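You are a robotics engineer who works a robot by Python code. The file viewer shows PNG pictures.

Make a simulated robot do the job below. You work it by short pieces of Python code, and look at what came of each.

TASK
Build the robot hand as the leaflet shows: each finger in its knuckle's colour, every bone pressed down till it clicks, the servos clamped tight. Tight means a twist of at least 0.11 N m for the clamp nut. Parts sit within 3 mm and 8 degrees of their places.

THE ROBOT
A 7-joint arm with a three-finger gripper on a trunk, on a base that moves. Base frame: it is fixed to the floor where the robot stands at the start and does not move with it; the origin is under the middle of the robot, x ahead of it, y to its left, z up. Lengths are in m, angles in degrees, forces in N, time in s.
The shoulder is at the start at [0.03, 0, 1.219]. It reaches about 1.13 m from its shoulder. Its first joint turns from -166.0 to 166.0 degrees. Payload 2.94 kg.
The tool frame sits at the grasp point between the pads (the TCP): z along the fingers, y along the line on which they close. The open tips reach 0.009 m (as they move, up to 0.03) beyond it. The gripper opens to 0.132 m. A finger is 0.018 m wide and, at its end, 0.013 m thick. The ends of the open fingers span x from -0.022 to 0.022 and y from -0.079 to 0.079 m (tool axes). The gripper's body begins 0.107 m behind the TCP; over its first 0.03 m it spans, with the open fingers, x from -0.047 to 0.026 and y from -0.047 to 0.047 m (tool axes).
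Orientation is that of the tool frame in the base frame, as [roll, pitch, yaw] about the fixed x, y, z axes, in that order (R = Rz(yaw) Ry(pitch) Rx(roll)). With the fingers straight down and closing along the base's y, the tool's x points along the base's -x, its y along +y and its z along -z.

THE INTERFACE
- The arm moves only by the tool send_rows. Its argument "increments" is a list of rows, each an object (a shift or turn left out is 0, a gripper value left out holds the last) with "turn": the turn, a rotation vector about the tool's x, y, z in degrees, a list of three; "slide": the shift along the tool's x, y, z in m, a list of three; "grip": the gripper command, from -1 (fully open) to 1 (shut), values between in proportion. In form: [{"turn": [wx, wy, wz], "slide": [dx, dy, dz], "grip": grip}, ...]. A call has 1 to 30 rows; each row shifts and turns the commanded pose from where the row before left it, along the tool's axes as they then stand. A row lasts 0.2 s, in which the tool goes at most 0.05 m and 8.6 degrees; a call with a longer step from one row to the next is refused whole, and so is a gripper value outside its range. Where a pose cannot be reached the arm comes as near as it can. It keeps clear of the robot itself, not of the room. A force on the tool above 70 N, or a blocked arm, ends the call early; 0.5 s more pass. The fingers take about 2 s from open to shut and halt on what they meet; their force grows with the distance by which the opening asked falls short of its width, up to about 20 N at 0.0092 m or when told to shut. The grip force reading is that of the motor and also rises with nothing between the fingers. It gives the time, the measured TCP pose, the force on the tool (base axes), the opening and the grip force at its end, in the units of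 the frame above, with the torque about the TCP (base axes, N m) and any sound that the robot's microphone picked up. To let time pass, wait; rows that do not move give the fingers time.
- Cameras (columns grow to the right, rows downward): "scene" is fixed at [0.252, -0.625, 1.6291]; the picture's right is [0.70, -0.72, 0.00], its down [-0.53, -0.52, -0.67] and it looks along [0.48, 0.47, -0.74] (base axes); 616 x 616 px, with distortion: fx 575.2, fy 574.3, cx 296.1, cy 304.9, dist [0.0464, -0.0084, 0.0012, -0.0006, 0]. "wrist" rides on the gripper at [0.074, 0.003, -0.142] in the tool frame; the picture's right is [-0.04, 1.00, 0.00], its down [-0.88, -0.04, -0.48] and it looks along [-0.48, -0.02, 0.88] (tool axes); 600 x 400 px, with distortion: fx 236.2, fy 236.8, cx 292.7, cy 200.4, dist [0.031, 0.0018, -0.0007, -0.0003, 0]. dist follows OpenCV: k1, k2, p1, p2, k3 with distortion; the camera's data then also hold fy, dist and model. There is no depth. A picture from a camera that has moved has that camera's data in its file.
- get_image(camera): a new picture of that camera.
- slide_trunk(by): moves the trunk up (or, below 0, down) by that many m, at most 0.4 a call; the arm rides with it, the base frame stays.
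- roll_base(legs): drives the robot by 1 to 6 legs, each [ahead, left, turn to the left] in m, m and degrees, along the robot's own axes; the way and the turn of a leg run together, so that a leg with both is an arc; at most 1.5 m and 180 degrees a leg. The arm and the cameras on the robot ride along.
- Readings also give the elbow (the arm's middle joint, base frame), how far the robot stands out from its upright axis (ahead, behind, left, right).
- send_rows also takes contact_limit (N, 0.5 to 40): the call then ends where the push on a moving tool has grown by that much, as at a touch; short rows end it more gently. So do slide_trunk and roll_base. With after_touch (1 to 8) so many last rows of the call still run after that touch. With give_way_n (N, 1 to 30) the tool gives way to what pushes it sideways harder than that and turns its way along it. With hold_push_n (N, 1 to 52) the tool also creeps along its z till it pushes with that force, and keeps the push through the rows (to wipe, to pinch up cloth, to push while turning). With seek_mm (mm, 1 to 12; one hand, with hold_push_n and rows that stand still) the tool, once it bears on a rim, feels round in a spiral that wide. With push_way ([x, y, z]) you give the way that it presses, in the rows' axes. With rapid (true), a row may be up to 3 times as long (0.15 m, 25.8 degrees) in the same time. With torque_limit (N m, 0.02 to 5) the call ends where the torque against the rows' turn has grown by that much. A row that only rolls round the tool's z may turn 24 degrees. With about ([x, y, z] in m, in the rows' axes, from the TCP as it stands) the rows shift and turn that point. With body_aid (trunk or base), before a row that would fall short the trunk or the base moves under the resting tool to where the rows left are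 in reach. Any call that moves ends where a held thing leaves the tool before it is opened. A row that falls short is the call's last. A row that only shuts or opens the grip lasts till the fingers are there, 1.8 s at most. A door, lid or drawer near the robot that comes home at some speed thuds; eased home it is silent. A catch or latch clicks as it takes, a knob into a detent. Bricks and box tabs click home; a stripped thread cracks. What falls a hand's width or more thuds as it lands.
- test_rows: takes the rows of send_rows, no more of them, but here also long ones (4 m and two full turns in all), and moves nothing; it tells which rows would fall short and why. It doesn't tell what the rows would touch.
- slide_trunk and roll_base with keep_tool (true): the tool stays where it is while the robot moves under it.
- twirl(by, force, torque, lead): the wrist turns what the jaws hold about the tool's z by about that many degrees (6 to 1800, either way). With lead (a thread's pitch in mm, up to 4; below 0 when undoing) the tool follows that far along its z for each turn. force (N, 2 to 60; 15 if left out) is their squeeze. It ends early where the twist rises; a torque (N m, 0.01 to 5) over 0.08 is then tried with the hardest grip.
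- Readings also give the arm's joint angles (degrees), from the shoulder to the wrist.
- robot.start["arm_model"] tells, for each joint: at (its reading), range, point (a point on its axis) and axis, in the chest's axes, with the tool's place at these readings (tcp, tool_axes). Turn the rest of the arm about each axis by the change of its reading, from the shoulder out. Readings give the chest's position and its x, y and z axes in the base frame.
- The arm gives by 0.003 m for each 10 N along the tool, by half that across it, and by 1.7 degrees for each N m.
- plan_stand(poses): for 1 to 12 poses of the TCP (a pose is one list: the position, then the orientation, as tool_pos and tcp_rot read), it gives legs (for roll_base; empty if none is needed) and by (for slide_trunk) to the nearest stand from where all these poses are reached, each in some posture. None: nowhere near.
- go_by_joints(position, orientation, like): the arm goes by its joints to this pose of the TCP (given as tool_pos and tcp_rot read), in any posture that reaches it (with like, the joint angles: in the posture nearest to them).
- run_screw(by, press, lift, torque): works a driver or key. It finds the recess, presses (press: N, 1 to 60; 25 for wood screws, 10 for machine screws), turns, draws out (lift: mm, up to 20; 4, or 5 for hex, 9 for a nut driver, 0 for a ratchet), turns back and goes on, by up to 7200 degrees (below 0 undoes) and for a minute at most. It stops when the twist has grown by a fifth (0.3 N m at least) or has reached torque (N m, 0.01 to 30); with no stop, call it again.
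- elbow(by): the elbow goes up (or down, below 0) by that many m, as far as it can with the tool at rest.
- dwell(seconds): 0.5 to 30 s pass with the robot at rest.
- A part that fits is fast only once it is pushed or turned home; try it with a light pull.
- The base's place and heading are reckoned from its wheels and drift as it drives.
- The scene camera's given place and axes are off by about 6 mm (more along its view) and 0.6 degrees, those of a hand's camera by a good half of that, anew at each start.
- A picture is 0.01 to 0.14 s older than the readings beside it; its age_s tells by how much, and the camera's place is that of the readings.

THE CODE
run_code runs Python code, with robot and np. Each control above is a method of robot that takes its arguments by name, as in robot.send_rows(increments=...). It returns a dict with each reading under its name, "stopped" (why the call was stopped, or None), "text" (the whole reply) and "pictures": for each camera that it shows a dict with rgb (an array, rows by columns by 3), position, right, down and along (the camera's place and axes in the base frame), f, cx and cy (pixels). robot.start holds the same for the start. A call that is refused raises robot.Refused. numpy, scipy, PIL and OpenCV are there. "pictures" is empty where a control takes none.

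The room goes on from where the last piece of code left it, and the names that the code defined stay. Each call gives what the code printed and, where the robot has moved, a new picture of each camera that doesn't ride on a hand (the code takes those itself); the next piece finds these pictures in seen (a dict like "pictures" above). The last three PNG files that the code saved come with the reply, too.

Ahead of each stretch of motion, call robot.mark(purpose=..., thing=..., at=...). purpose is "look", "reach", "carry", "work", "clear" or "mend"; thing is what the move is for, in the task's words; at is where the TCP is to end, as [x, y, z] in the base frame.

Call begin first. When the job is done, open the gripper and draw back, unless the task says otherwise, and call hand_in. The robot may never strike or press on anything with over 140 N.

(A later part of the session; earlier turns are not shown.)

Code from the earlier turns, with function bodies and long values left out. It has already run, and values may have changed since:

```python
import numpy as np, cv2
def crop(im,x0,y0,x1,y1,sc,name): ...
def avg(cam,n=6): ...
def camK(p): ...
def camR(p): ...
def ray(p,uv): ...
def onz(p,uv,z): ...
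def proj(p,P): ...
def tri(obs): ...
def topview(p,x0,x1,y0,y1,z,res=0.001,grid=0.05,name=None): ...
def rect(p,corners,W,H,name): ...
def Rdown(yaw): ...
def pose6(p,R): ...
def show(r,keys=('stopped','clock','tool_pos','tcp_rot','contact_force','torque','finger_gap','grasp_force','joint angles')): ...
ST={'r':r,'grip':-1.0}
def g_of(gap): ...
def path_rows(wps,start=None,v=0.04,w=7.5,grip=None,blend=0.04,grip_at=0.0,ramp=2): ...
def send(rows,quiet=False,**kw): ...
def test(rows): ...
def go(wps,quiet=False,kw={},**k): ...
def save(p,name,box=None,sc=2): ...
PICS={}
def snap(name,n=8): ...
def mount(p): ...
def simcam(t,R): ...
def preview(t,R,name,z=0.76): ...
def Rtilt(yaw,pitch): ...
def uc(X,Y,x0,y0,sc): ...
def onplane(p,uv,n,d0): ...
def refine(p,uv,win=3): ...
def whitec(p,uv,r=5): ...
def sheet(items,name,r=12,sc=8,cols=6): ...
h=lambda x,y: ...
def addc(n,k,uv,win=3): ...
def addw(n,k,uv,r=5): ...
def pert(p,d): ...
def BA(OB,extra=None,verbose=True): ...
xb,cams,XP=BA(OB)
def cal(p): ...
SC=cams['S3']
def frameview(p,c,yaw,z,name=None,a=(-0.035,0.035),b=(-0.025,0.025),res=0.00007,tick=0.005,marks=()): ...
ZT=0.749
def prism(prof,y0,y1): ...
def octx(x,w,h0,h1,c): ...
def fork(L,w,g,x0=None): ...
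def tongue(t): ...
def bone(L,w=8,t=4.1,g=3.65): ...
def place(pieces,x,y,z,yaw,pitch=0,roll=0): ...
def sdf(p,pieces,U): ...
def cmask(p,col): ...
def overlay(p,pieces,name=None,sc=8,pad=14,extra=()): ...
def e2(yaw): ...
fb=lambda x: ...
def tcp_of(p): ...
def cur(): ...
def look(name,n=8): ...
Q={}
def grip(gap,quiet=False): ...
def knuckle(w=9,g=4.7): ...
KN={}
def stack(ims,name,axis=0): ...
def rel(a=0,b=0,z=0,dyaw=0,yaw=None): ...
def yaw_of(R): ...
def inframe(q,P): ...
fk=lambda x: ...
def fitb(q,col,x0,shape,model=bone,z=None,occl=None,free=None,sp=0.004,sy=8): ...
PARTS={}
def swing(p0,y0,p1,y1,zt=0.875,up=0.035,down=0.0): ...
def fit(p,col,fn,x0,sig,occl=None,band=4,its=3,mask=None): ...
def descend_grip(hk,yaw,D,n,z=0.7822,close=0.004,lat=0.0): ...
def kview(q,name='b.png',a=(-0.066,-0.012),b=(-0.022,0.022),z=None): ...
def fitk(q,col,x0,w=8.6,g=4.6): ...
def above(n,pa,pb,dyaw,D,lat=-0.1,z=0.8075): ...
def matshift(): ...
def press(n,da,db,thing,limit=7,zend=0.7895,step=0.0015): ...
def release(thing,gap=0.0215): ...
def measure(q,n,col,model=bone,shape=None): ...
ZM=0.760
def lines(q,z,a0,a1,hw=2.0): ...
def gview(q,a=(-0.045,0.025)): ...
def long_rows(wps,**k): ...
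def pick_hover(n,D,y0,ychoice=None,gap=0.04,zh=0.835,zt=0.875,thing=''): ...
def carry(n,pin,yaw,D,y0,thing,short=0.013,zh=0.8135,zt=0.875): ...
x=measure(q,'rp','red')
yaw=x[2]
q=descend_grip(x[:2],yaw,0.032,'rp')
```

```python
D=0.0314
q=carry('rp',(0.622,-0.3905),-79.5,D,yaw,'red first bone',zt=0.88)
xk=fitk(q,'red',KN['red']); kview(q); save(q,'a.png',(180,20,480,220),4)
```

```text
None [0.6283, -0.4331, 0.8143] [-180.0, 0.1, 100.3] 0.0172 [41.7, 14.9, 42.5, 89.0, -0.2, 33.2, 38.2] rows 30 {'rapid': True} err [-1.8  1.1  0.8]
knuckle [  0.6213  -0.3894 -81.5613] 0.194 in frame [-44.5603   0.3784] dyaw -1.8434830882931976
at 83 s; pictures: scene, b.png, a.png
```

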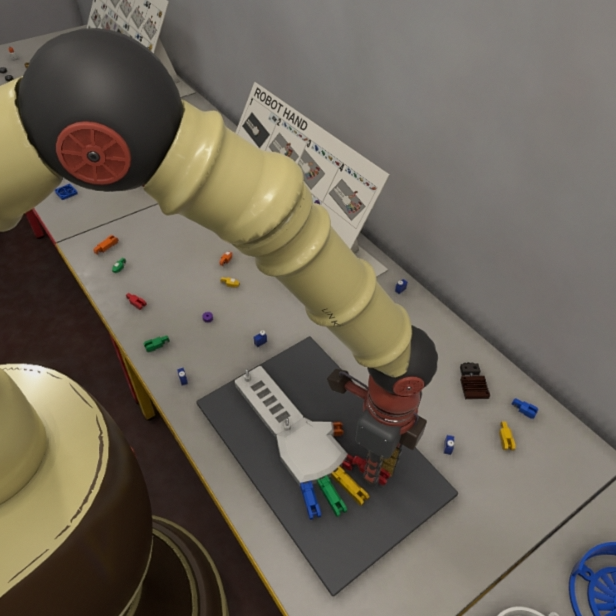

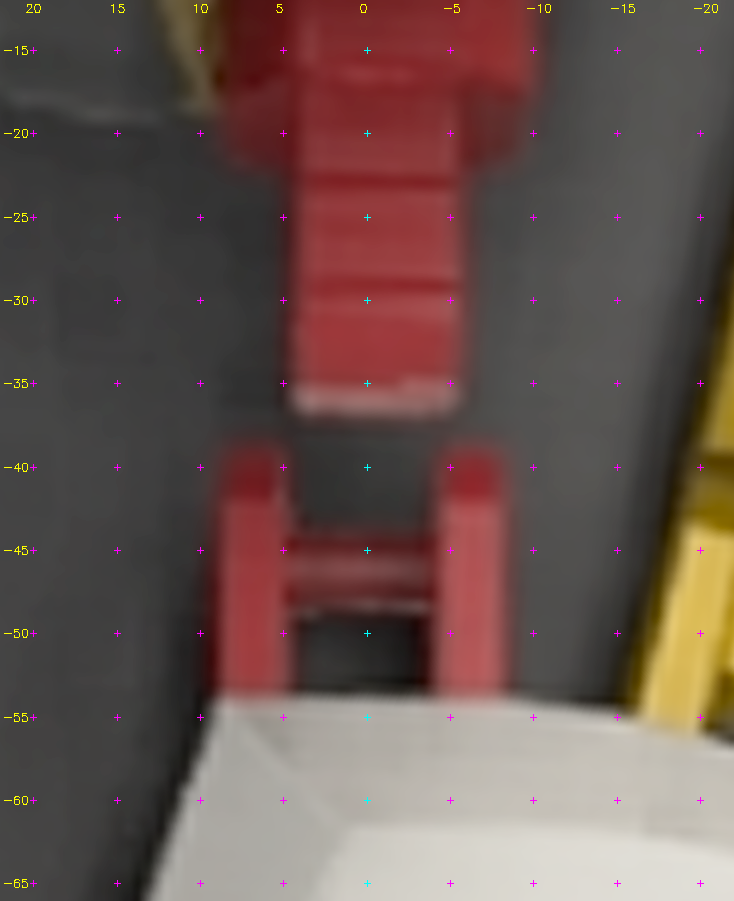

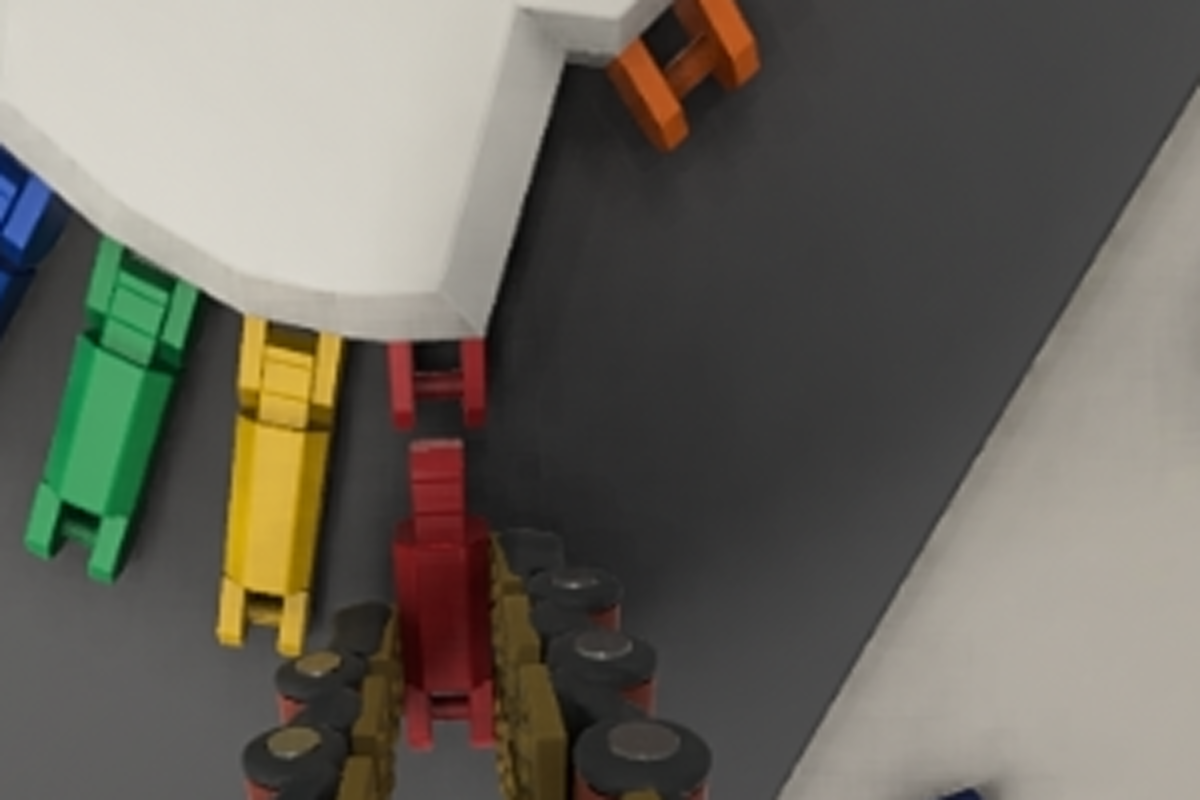

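```python
q=above('rp',-44.8,0.25,0.0,D,lat=-0.3,z=0.8085)
kview(q,a=(-0.055,-0.015));
xo=fitk(Q['rp_k'],'orange',(0.654,-0.335,-39))
frameview(Q['rp_k'],xo,-39,ZM+0.016,'a.png',a=(-0.02,0.015),b=(-0.02,0.02),res=0.00006);
```

```text
{'tool_pos': [0.6271, -0.4196, 0.8077], 'tcp_rot': [-179.7, -0.3, 100.5], 'contact_force': [0.0, 0.5, 0.2]}
  | joints allow a turn about the tool's z of: [130.0, -210.0]
err [ 0.5 -0.2 -0.1]
knuckle [  0.6551  -0.3358 -42.2831] 0.125 in frame [-91.2345  43.1799] dyaw 37.43469962783716
at 84 s; pictures: scene, b.png, a.png
```

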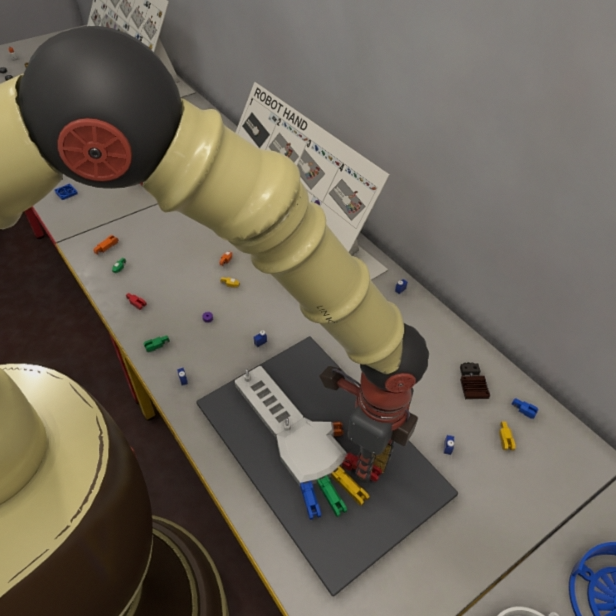

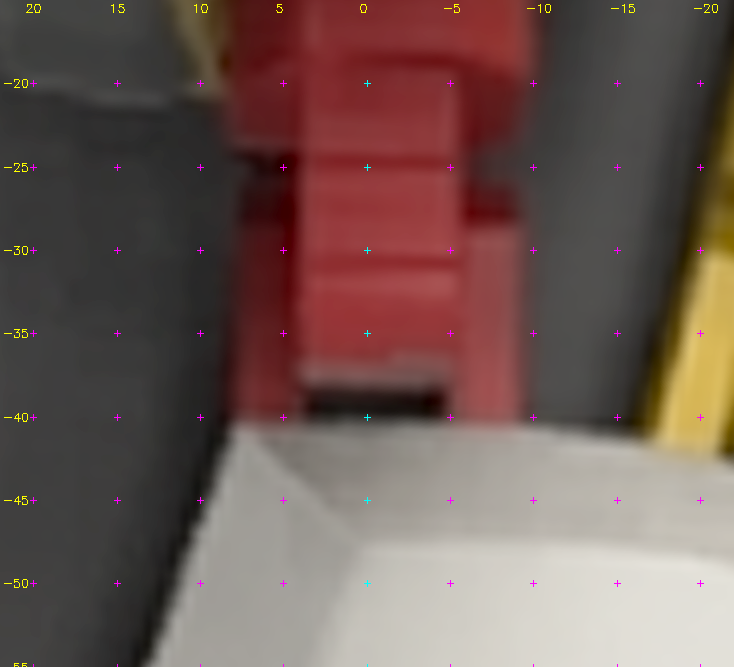

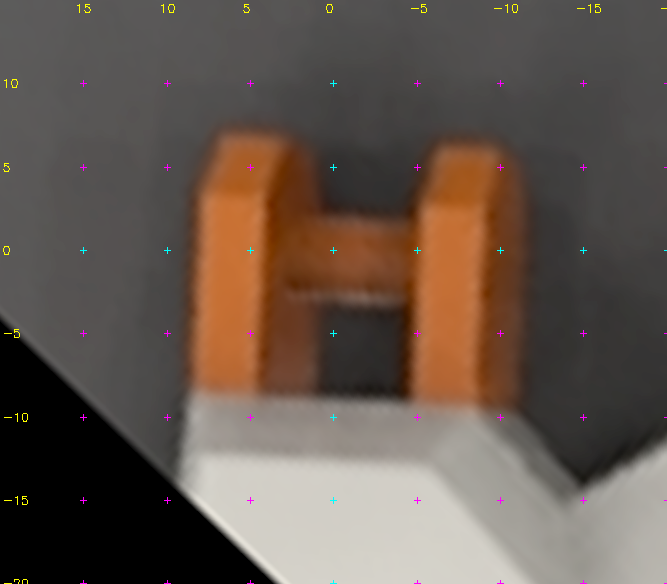

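```python
q=press('rp',0,-0.2,'red first bone'); print(q['tcp'][0])
kview(q,a=(-0.05,0.0),b=(-0.03,0.02));
```

```text
stopped in row 14: [0.6269, -0.4206, 0.7943] [-179.7, -0.1, 100.4] [0.2, -0.1, 0.8] [-0.06, -0.05, -0.01] 0.0172 ['heard: snap']
[ 0.6269 -0.4205  0.7949]
at 88 s; pictures: scene, b.png
```

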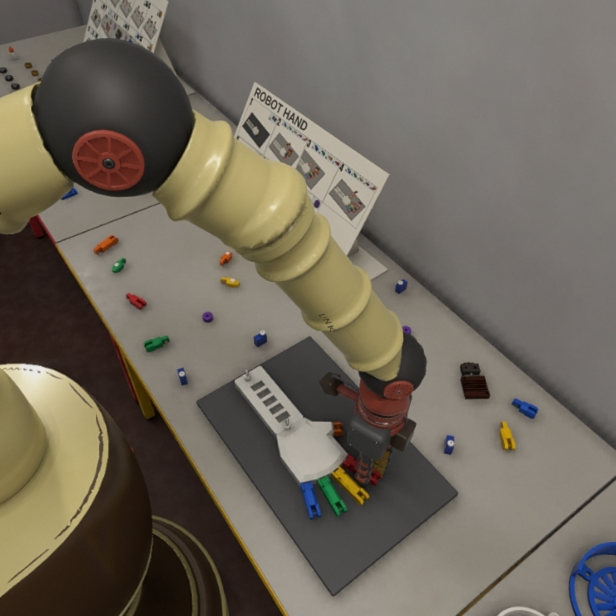

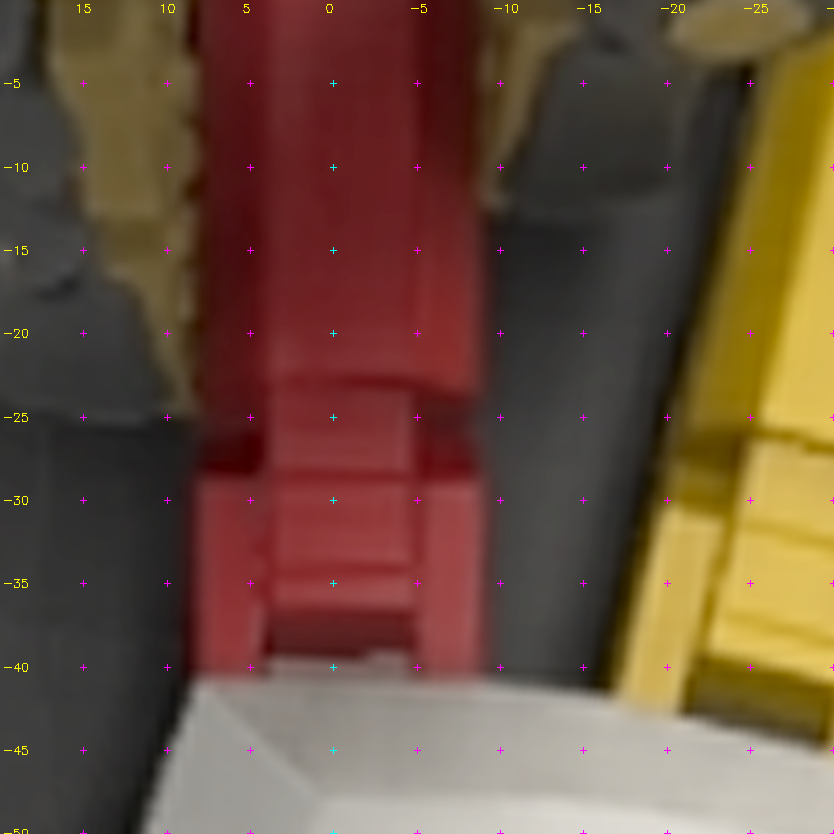

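```python
release('red first bone')
q=pick_hover('op',0.032,-79.6,thing='orange first bone')
x=measure(q,'op','orange'); save(q,'a.png')
```

```text
released 0.0218 [0.2, 0.4, -0.2] [0.6273, -0.4208, 0.7945]
None [0.6595, 0.3428, 0.8345] [-179.6, 0.4, -173.9] [-44.4, 21.9, 36.7, 80.8, -0.8, 40.2, 38.9] rows 20 {} err [ 0.7  1.6 -0.5]
op [ 0.6243  0.3369  8.9778 44.9666  8.9757  4.96    2.5714] 0.134 [-35.4485  -2.0943] 6.05634020962959
at 94 s; pictures: scene, b.png, a.png
```

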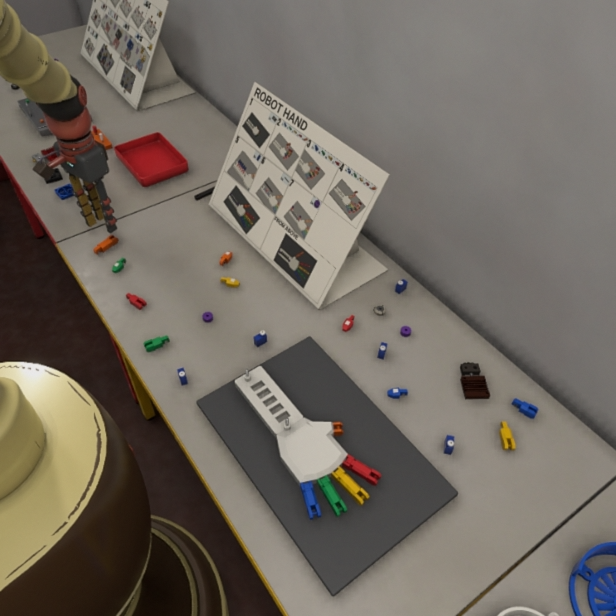

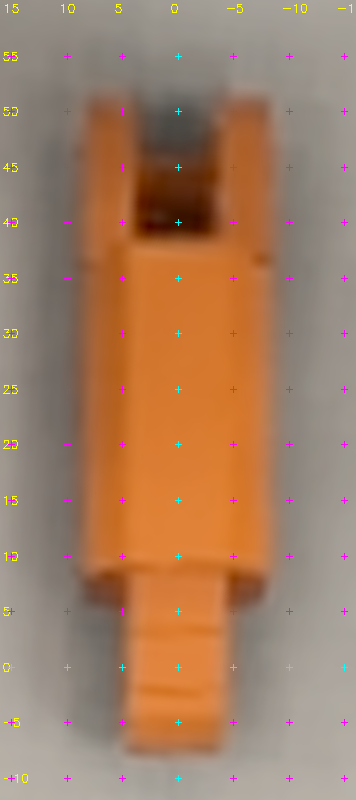

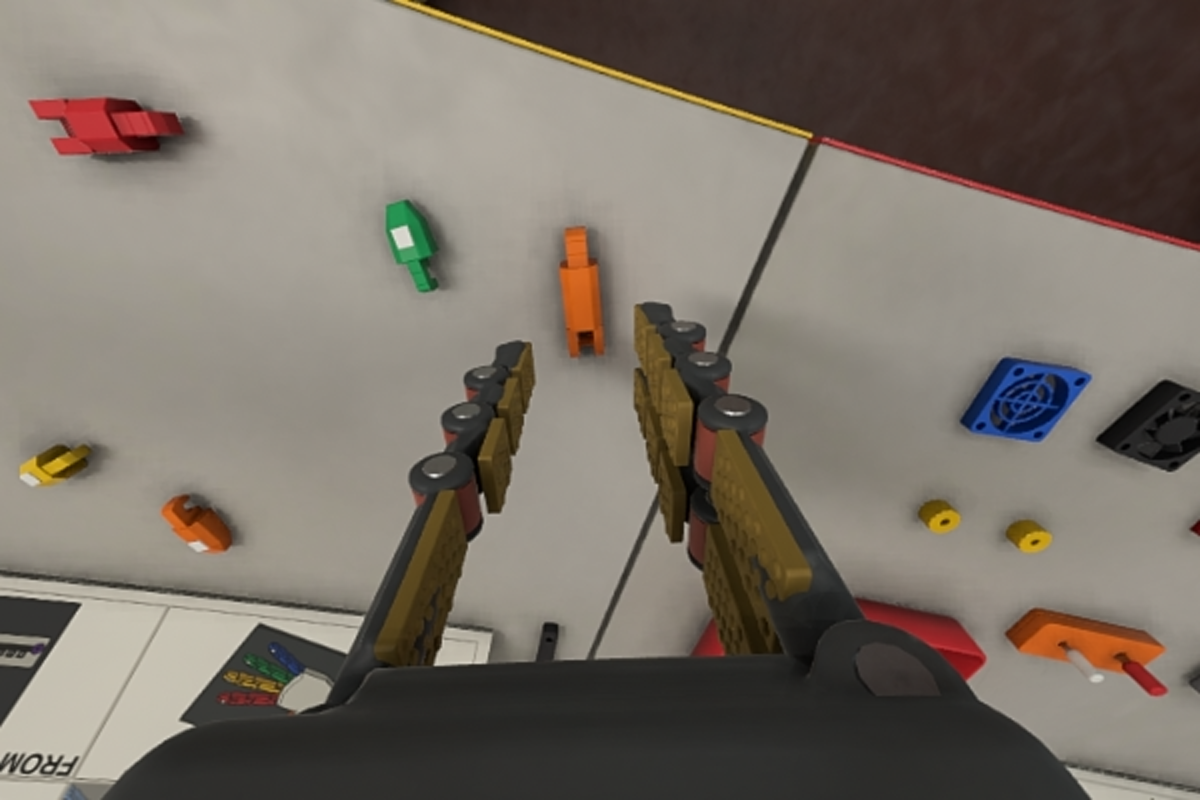

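```python
yaw=x[2]-0.3
q=descend_grip(x[:2]+e2(yaw)*0.0005,yaw,0.032,'op',lat=0.0003); gview(q)
```

```text
{'stopped': None, 'clock': 96.0, 'tool_pos': [0.6562, 0.3429, 0.7821], 'tcp_rot': [179.9, 0.1, -170.9], 'contact_force': [-0.5, -0.4, -0.2], 'torque': [-0.02, -0.01, -0.02], 'finger_gap': 0.0171, 'grasp_force': 19.8, 'joint angles': [-44.3, 25.9, 38.7, 79.5, 0.2, 35.6, 35.2]}
  | mean force: [-0.12, -0.02, -0.19] | joints allow a turn about the tool's z of: [130.0, -200.0]
[-1.1  0.2 -0.4]
lines [(np.float64(-42.3), np.float64(3.8)), (np.float64(-40.1), np.float64(34.6)), (np.float64(-37.9), np.float64(4.2)), (np.float64(-34.4), np.float64(16.7)), (np.float64(-28.8), np.float64(11.0)), (np.float64(-23.3), np.float64(12.9))]
at 96 s; pictures: scene, b.png
```

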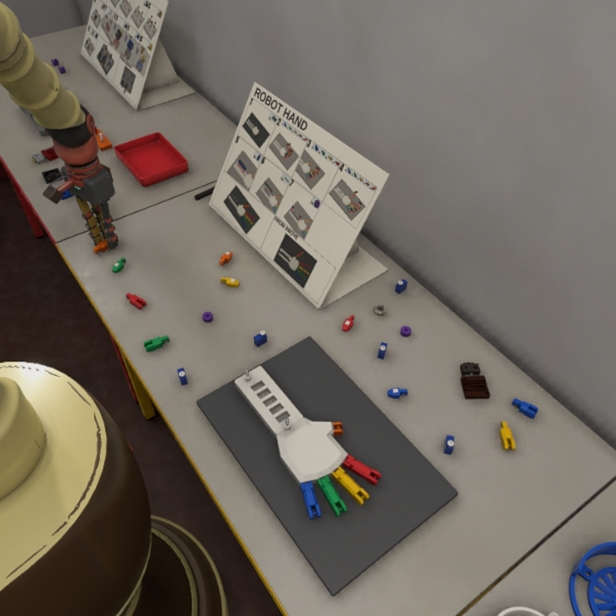

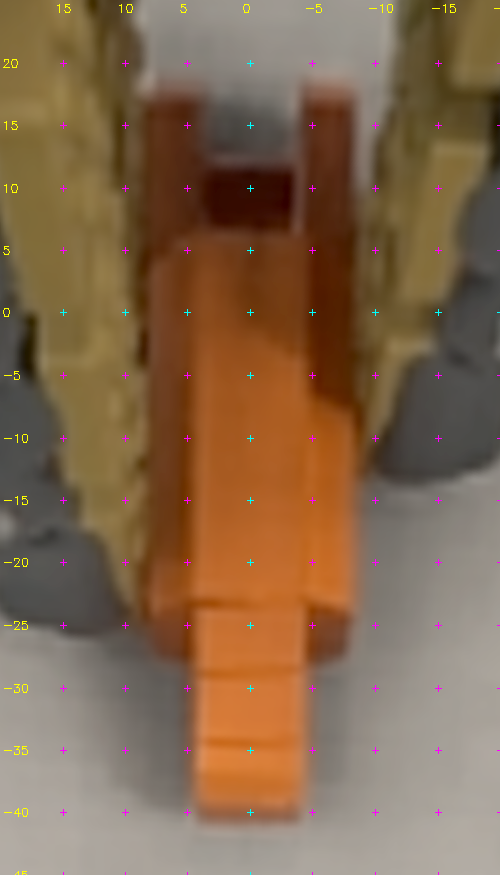

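```python
D=0.0314
q=carry('op',(0.655,-0.336),-42,D,yaw,'orange first bone',zt=0.88)
xk=fitk(q,'orange',xo); kview(q);
```

```text
None [0.6888, -0.3654, 0.81] [179.8, 0.0, 137.9] 0.0171 [32.4, 17.0, 40.6, 88.9, 0.4, 33.3, 9.4] rows 19 {} err [ 0.8  0.3 -3.5]
knuckle [  0.6555  -0.3358 -43.0628] 0.24 in frame [-44.1257   0.4894] dyaw -0.9531610489333531
at 101 s; pictures: scene, b.png
```

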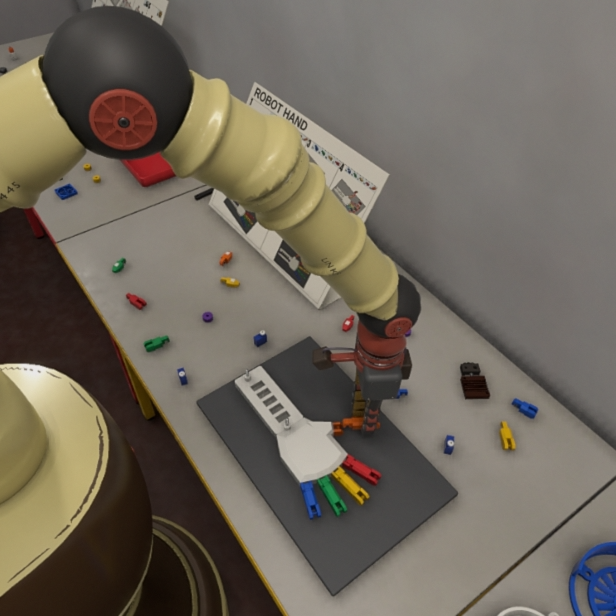

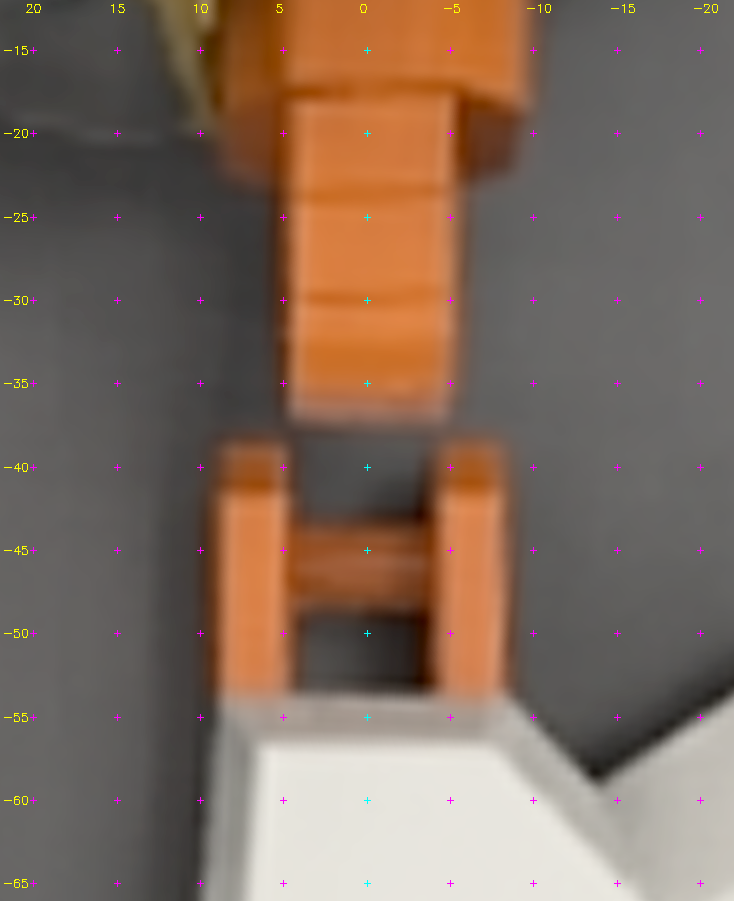

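```python
print(q['tcp'][0])
q=above('op',-44.4,0.3,-0.2,D,lat=0.0,z=0.8085)
kview(q,a=(-0.055,-0.015));
```

```text
[ 0.6879 -0.3658  0.8104]
{'tool_pos': [0.6775, -0.3571, 0.8094], 'tcp_rot': [179.8, 0.0, 137.9], 'contact_force': [-0.3, 0.7, -0.3]}
  | joints allow a turn about the tool's z of: [160.0, -180.0]
err [-1.3 -0.4  0.4]
at 103 s; pictures: scene, b.png
```

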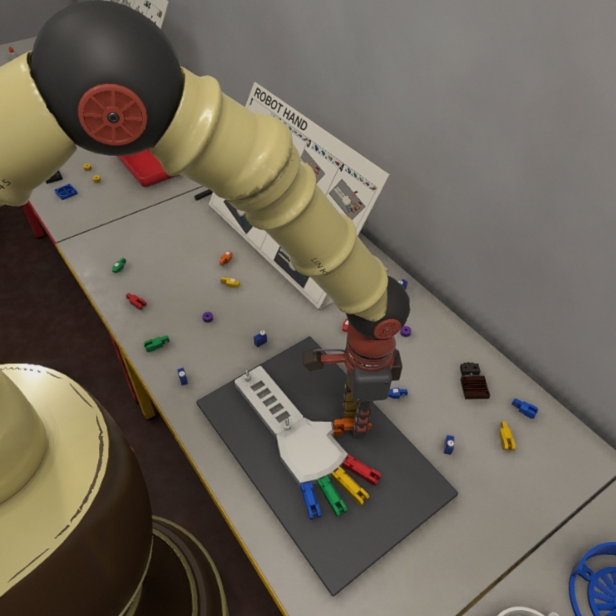

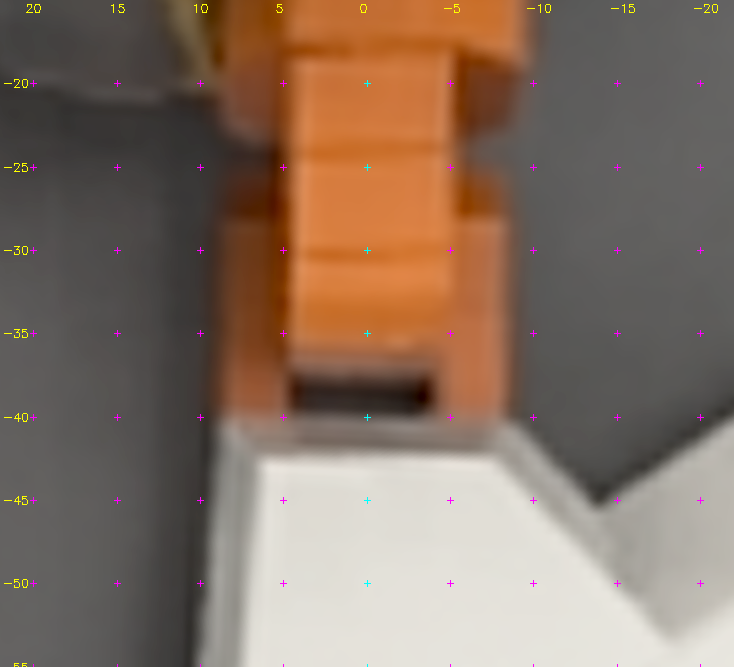

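```python
q=press('op',0.4,0.25,'orange first bone'); print(q['tcp'][0])
kview(q,a=(-0.05,0.0),b=(-0.02,0.02));
save(PICS['rp_h'],'a.png',(0,0,160,100),8)
```

```text
stopped in row 14: [0.6776, -0.357, 0.7939] [180.0, -0.3, 137.8] [-0.8, 0.7, -0.1] [0.02, 0.0, 0.04] 0.0171 ['heard: snap']
[ 0.6778 -0.357   0.7942]
at 106 s; pictures: scene, b.png, a.png
```

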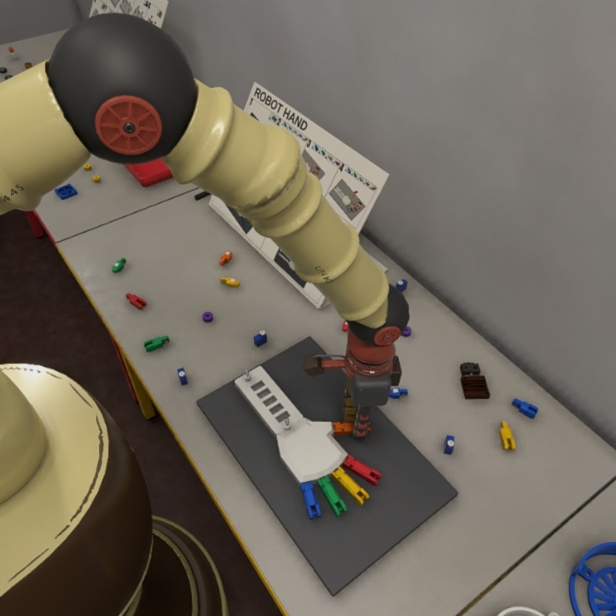

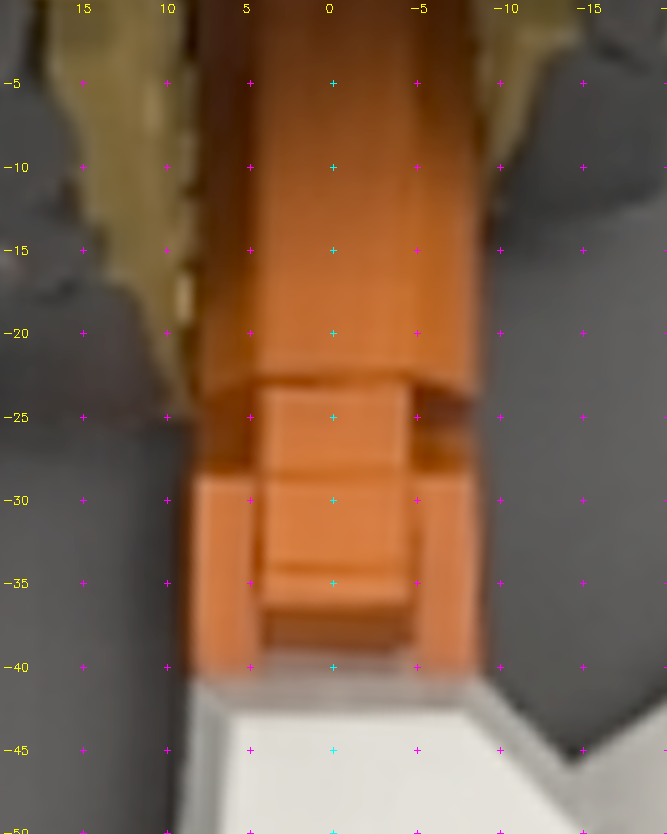

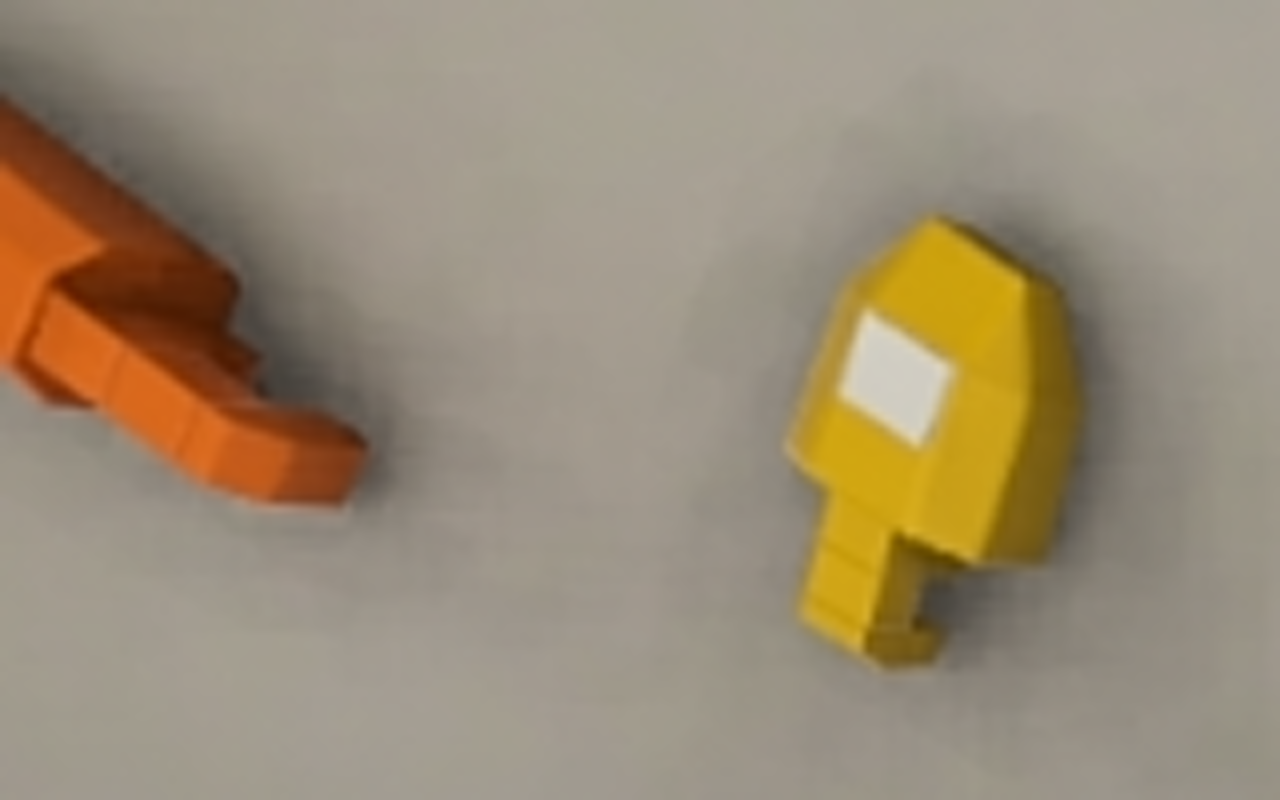

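```python
print(onz(cams['W1'],[h(435,607),h(620,626),h(800,643)],ZT))
print(onz(SC,[(615,452),(560,405),(480,340),(400,272)],ZT))
topview(SC,0.8,1.12,-0.68,-0.1,ZT,0.0005,0.05,'a.png')
save(PICS['W1'],'b.png',(200,250,430,340),6)
s=avg('scene',4); save(s,'c.png',(290,270,440,460),6)
print(proj(SC,[ST['r']['tool_pos'],np.array(ST['r']['tool_pos'])+[0,0,0.268],np.array(ST['r']['tool_pos'])+[0,0,0.107]]), (np.array(ST['r']['tool_pos'])+[0,0,0.268]-SC['position'])@SC['along'])
```

```text
[[ 0.9466 -0.7048  0.749 ]
 [ 0.997  -0.4712  0.749 ]
 [ 1.042  -0.2307  0.749 ]]
[[ 0.948  -0.682   0.749 ]
 [ 0.969  -0.5768  0.749 ]
 [ 0.9977 -0.3999  0.749 ]
 [ 1.0397 -0.1777  0.749 ]]
[[357.3196 419.5684]
 [373.7603 312.3227]
 [362.9531 382.6461]] 0.7418501926519334
at 106 s; pictures: a.png, b.png, c.png
```

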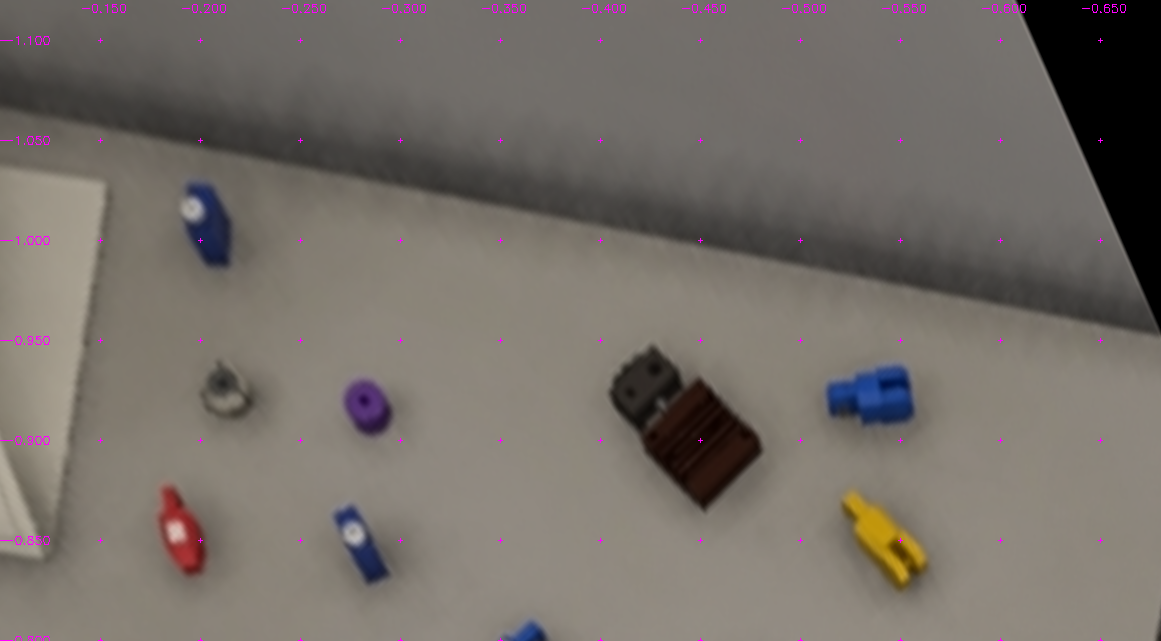

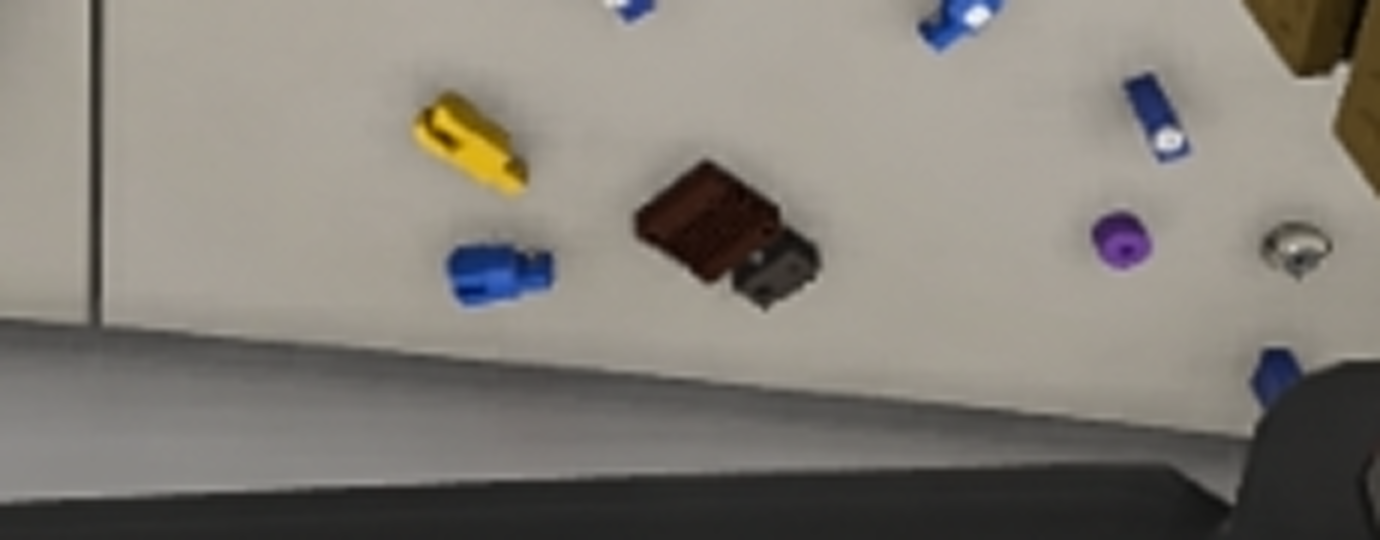

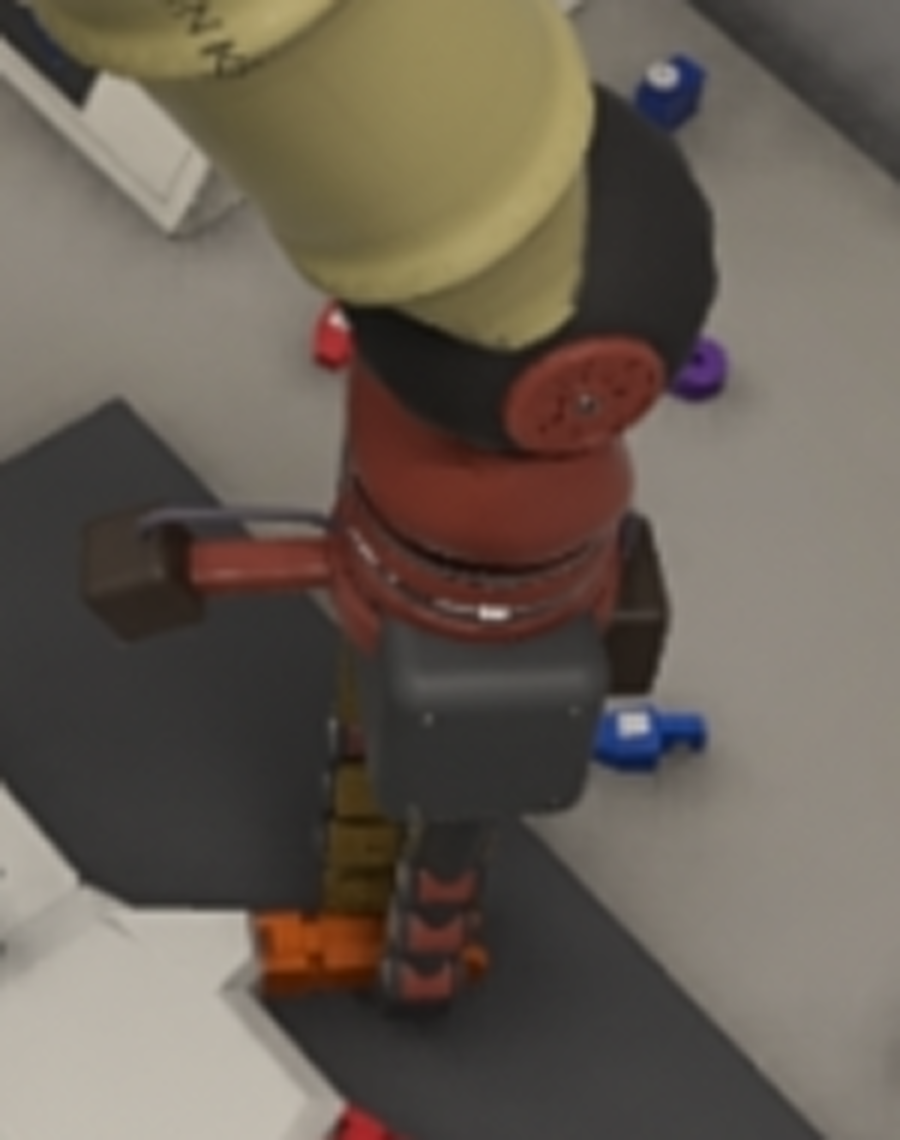

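```python
release('orange first bone',0.023)
q=pick_hover('bm',0.0285,-42.2,thing='blue middle bone',zt=0.865,gap=0.036,zh=0.83)
x=measure(q,'bm','blue',shape=[27,8.4,3.3,2.8]); save(q,'a.png')
```

```text
released 0.0224 [-0.3, -0.9, 0.0] [0.6778, -0.3571, 0.7942]
None [0.9158, -0.5522, 0.8306] [179.9, 0.2, 92.7] [34.7, 63.9, 12.0, 35.5, -0.1, 68.0, 52.6] rows 10 {} err [-0.7 -2.1  0.6]
bm [  0.9147  -0.5215 -82.2541  26.202    8.425    3.5739   2.7344] 0.141 [-30.6166   0.4649] -87.26781175402763
at 110 s; pictures: scene, b.png, a.png
```

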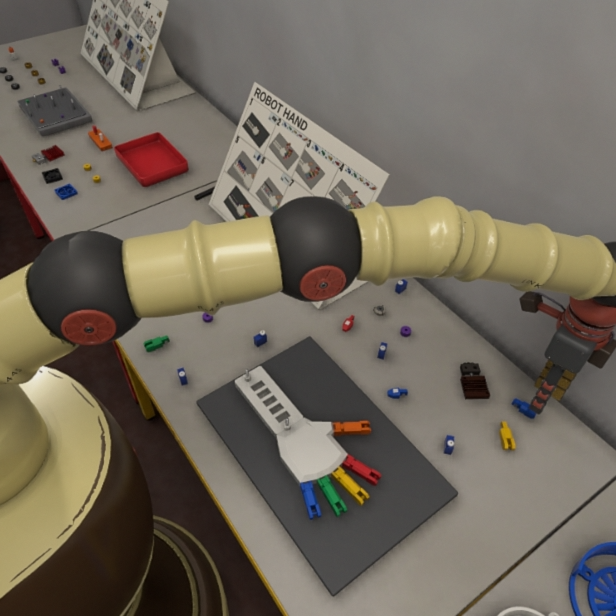

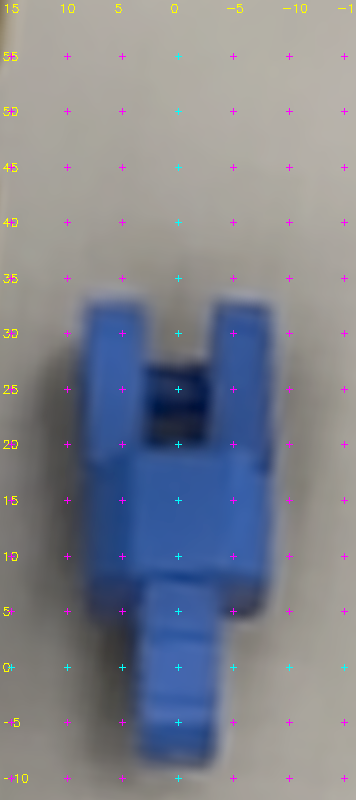

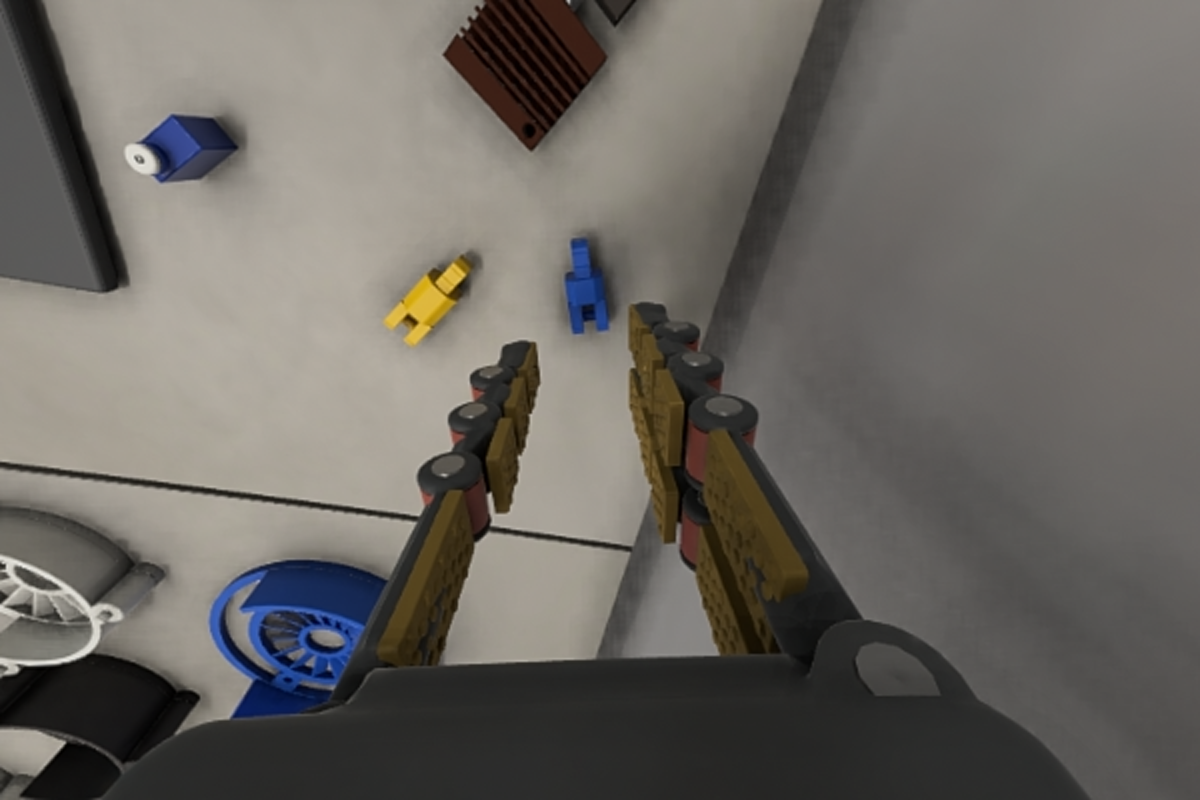

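```python
yaw=x[2]
QW=q
q=descend_grip(x[:2],yaw,0.0308,'bm'); gview(q,a=(-0.045,0.02)); save(q,'a.png',(240,110,350,210),9)
```

```text
{'stopped': None, 'clock': 112.6, 'tool_pos': [0.9183, -0.5506, 0.7807], 'tcp_rot': [-179.9, 0.0, 97.7], 'contact_force': [0.7, -0.5, -0.5], 'torque': [0.01, 0.03, 0.04], 'finger_gap': 0.0168, 'grasp_force': 20.1, 'joint angles': [34.5, 68.7, 11.7, 33.1, 0.0, 66.3, 47.9]}
  | mean force: [0.2, 0.07, 0.18] | joints allow a turn about the tool's z of: [120.0, -220.0]
[-0.3  1.  -1. ]
lines [(np.float64(-41.5), np.float64(6.5)), (np.float64(-39.7), np.float64(39.9)), (np.float64(-33.5), np.float64(11.4)), (np.float64(-27.9), np.float64(10.6)), (np.float64(-22.3), np.float64(12.5))]
at 113 s; pictures: scene, b.png, a.png
```

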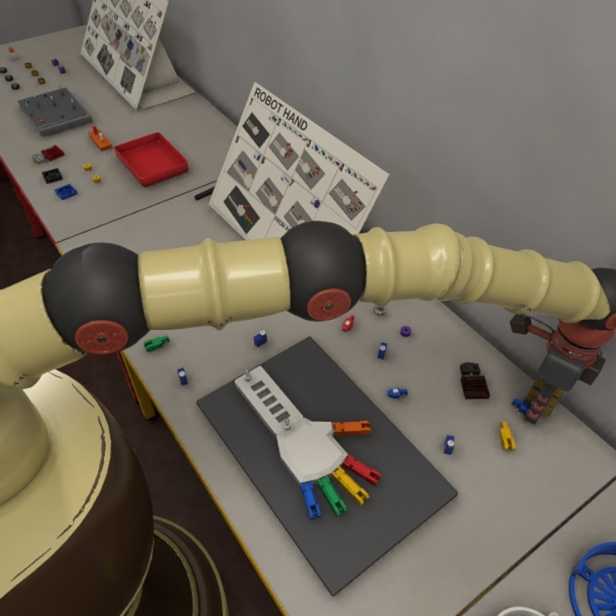

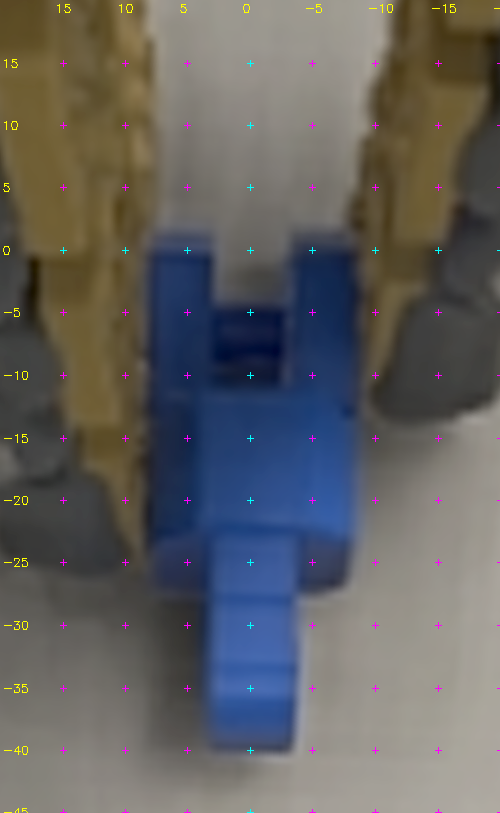

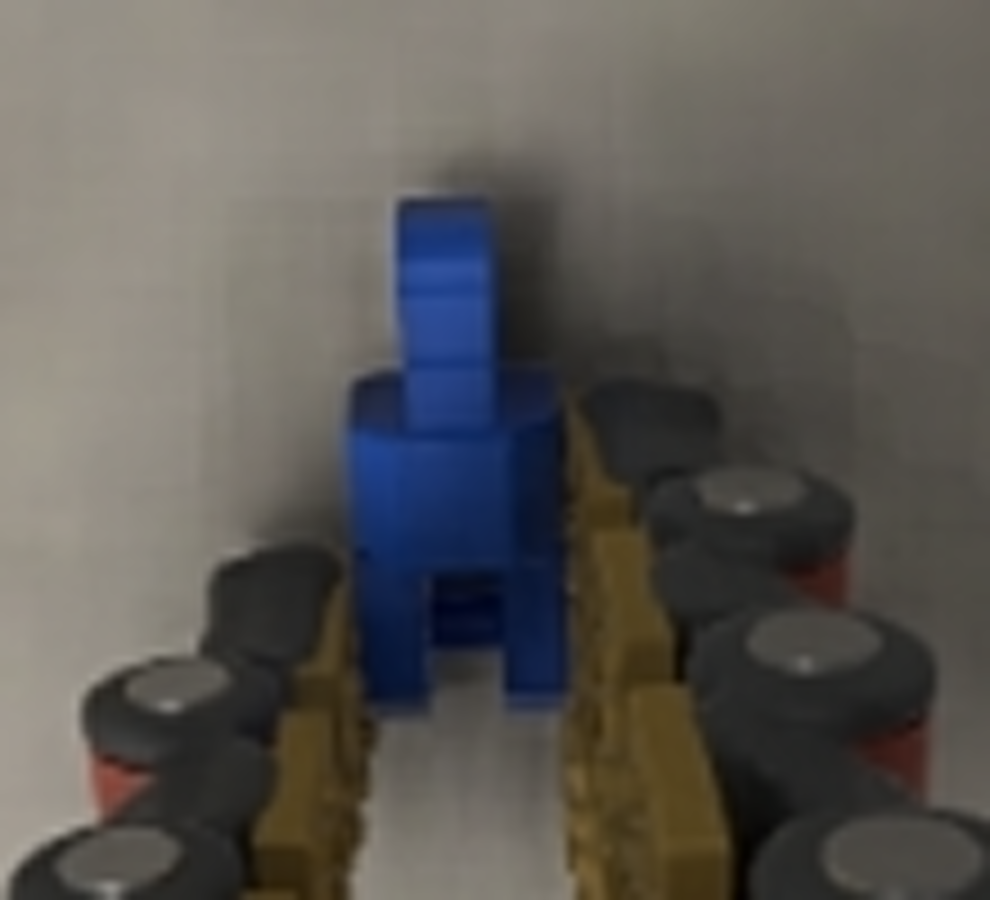

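```python
FY={'blue':-121.0,'green':-107.4,'yellow':-93.4,'red':-79.5,'orange':-42.2}
FP={'blue':np.array([0.5433,-0.3701]),'green':np.array([0.5677,-0.384]),'yellow':np.array([0.5942,-0.3917]),'red':np.array([0.6215,-0.3897]),'orange':np.array([0.6552,-0.3359])}
L1={'blue':39,'green':45,'yellow':49.3,'red':45.3,'orange':46}
def pinat(col,d): return FP[col]+e2(FY[col])*d/1000
D=0.0305
q=carry('bm',pinat('blue',L1['blue']),FY['blue'],D,yaw,'blue middle bone',zt=0.86,zh=0.813)
print(q['tcp'][0],yaw_of(q['tcp'][1])); kview(q,a=(-0.085,-0.012),b=(-0.02,0.02));
```

```text
None [0.5006, -0.4418, 0.8118] [179.9, -0.2, 59.1] 0.0168 [53.5, 6.8, 45.0, 101.2, 0.7, 26.8, 66.8] rows 13 {} err [-0.2 -1.  -1.2]
[ 0.5011 -0.442   0.8113] -120.94136851706624
at 116 s; pictures: scene, b.png
```

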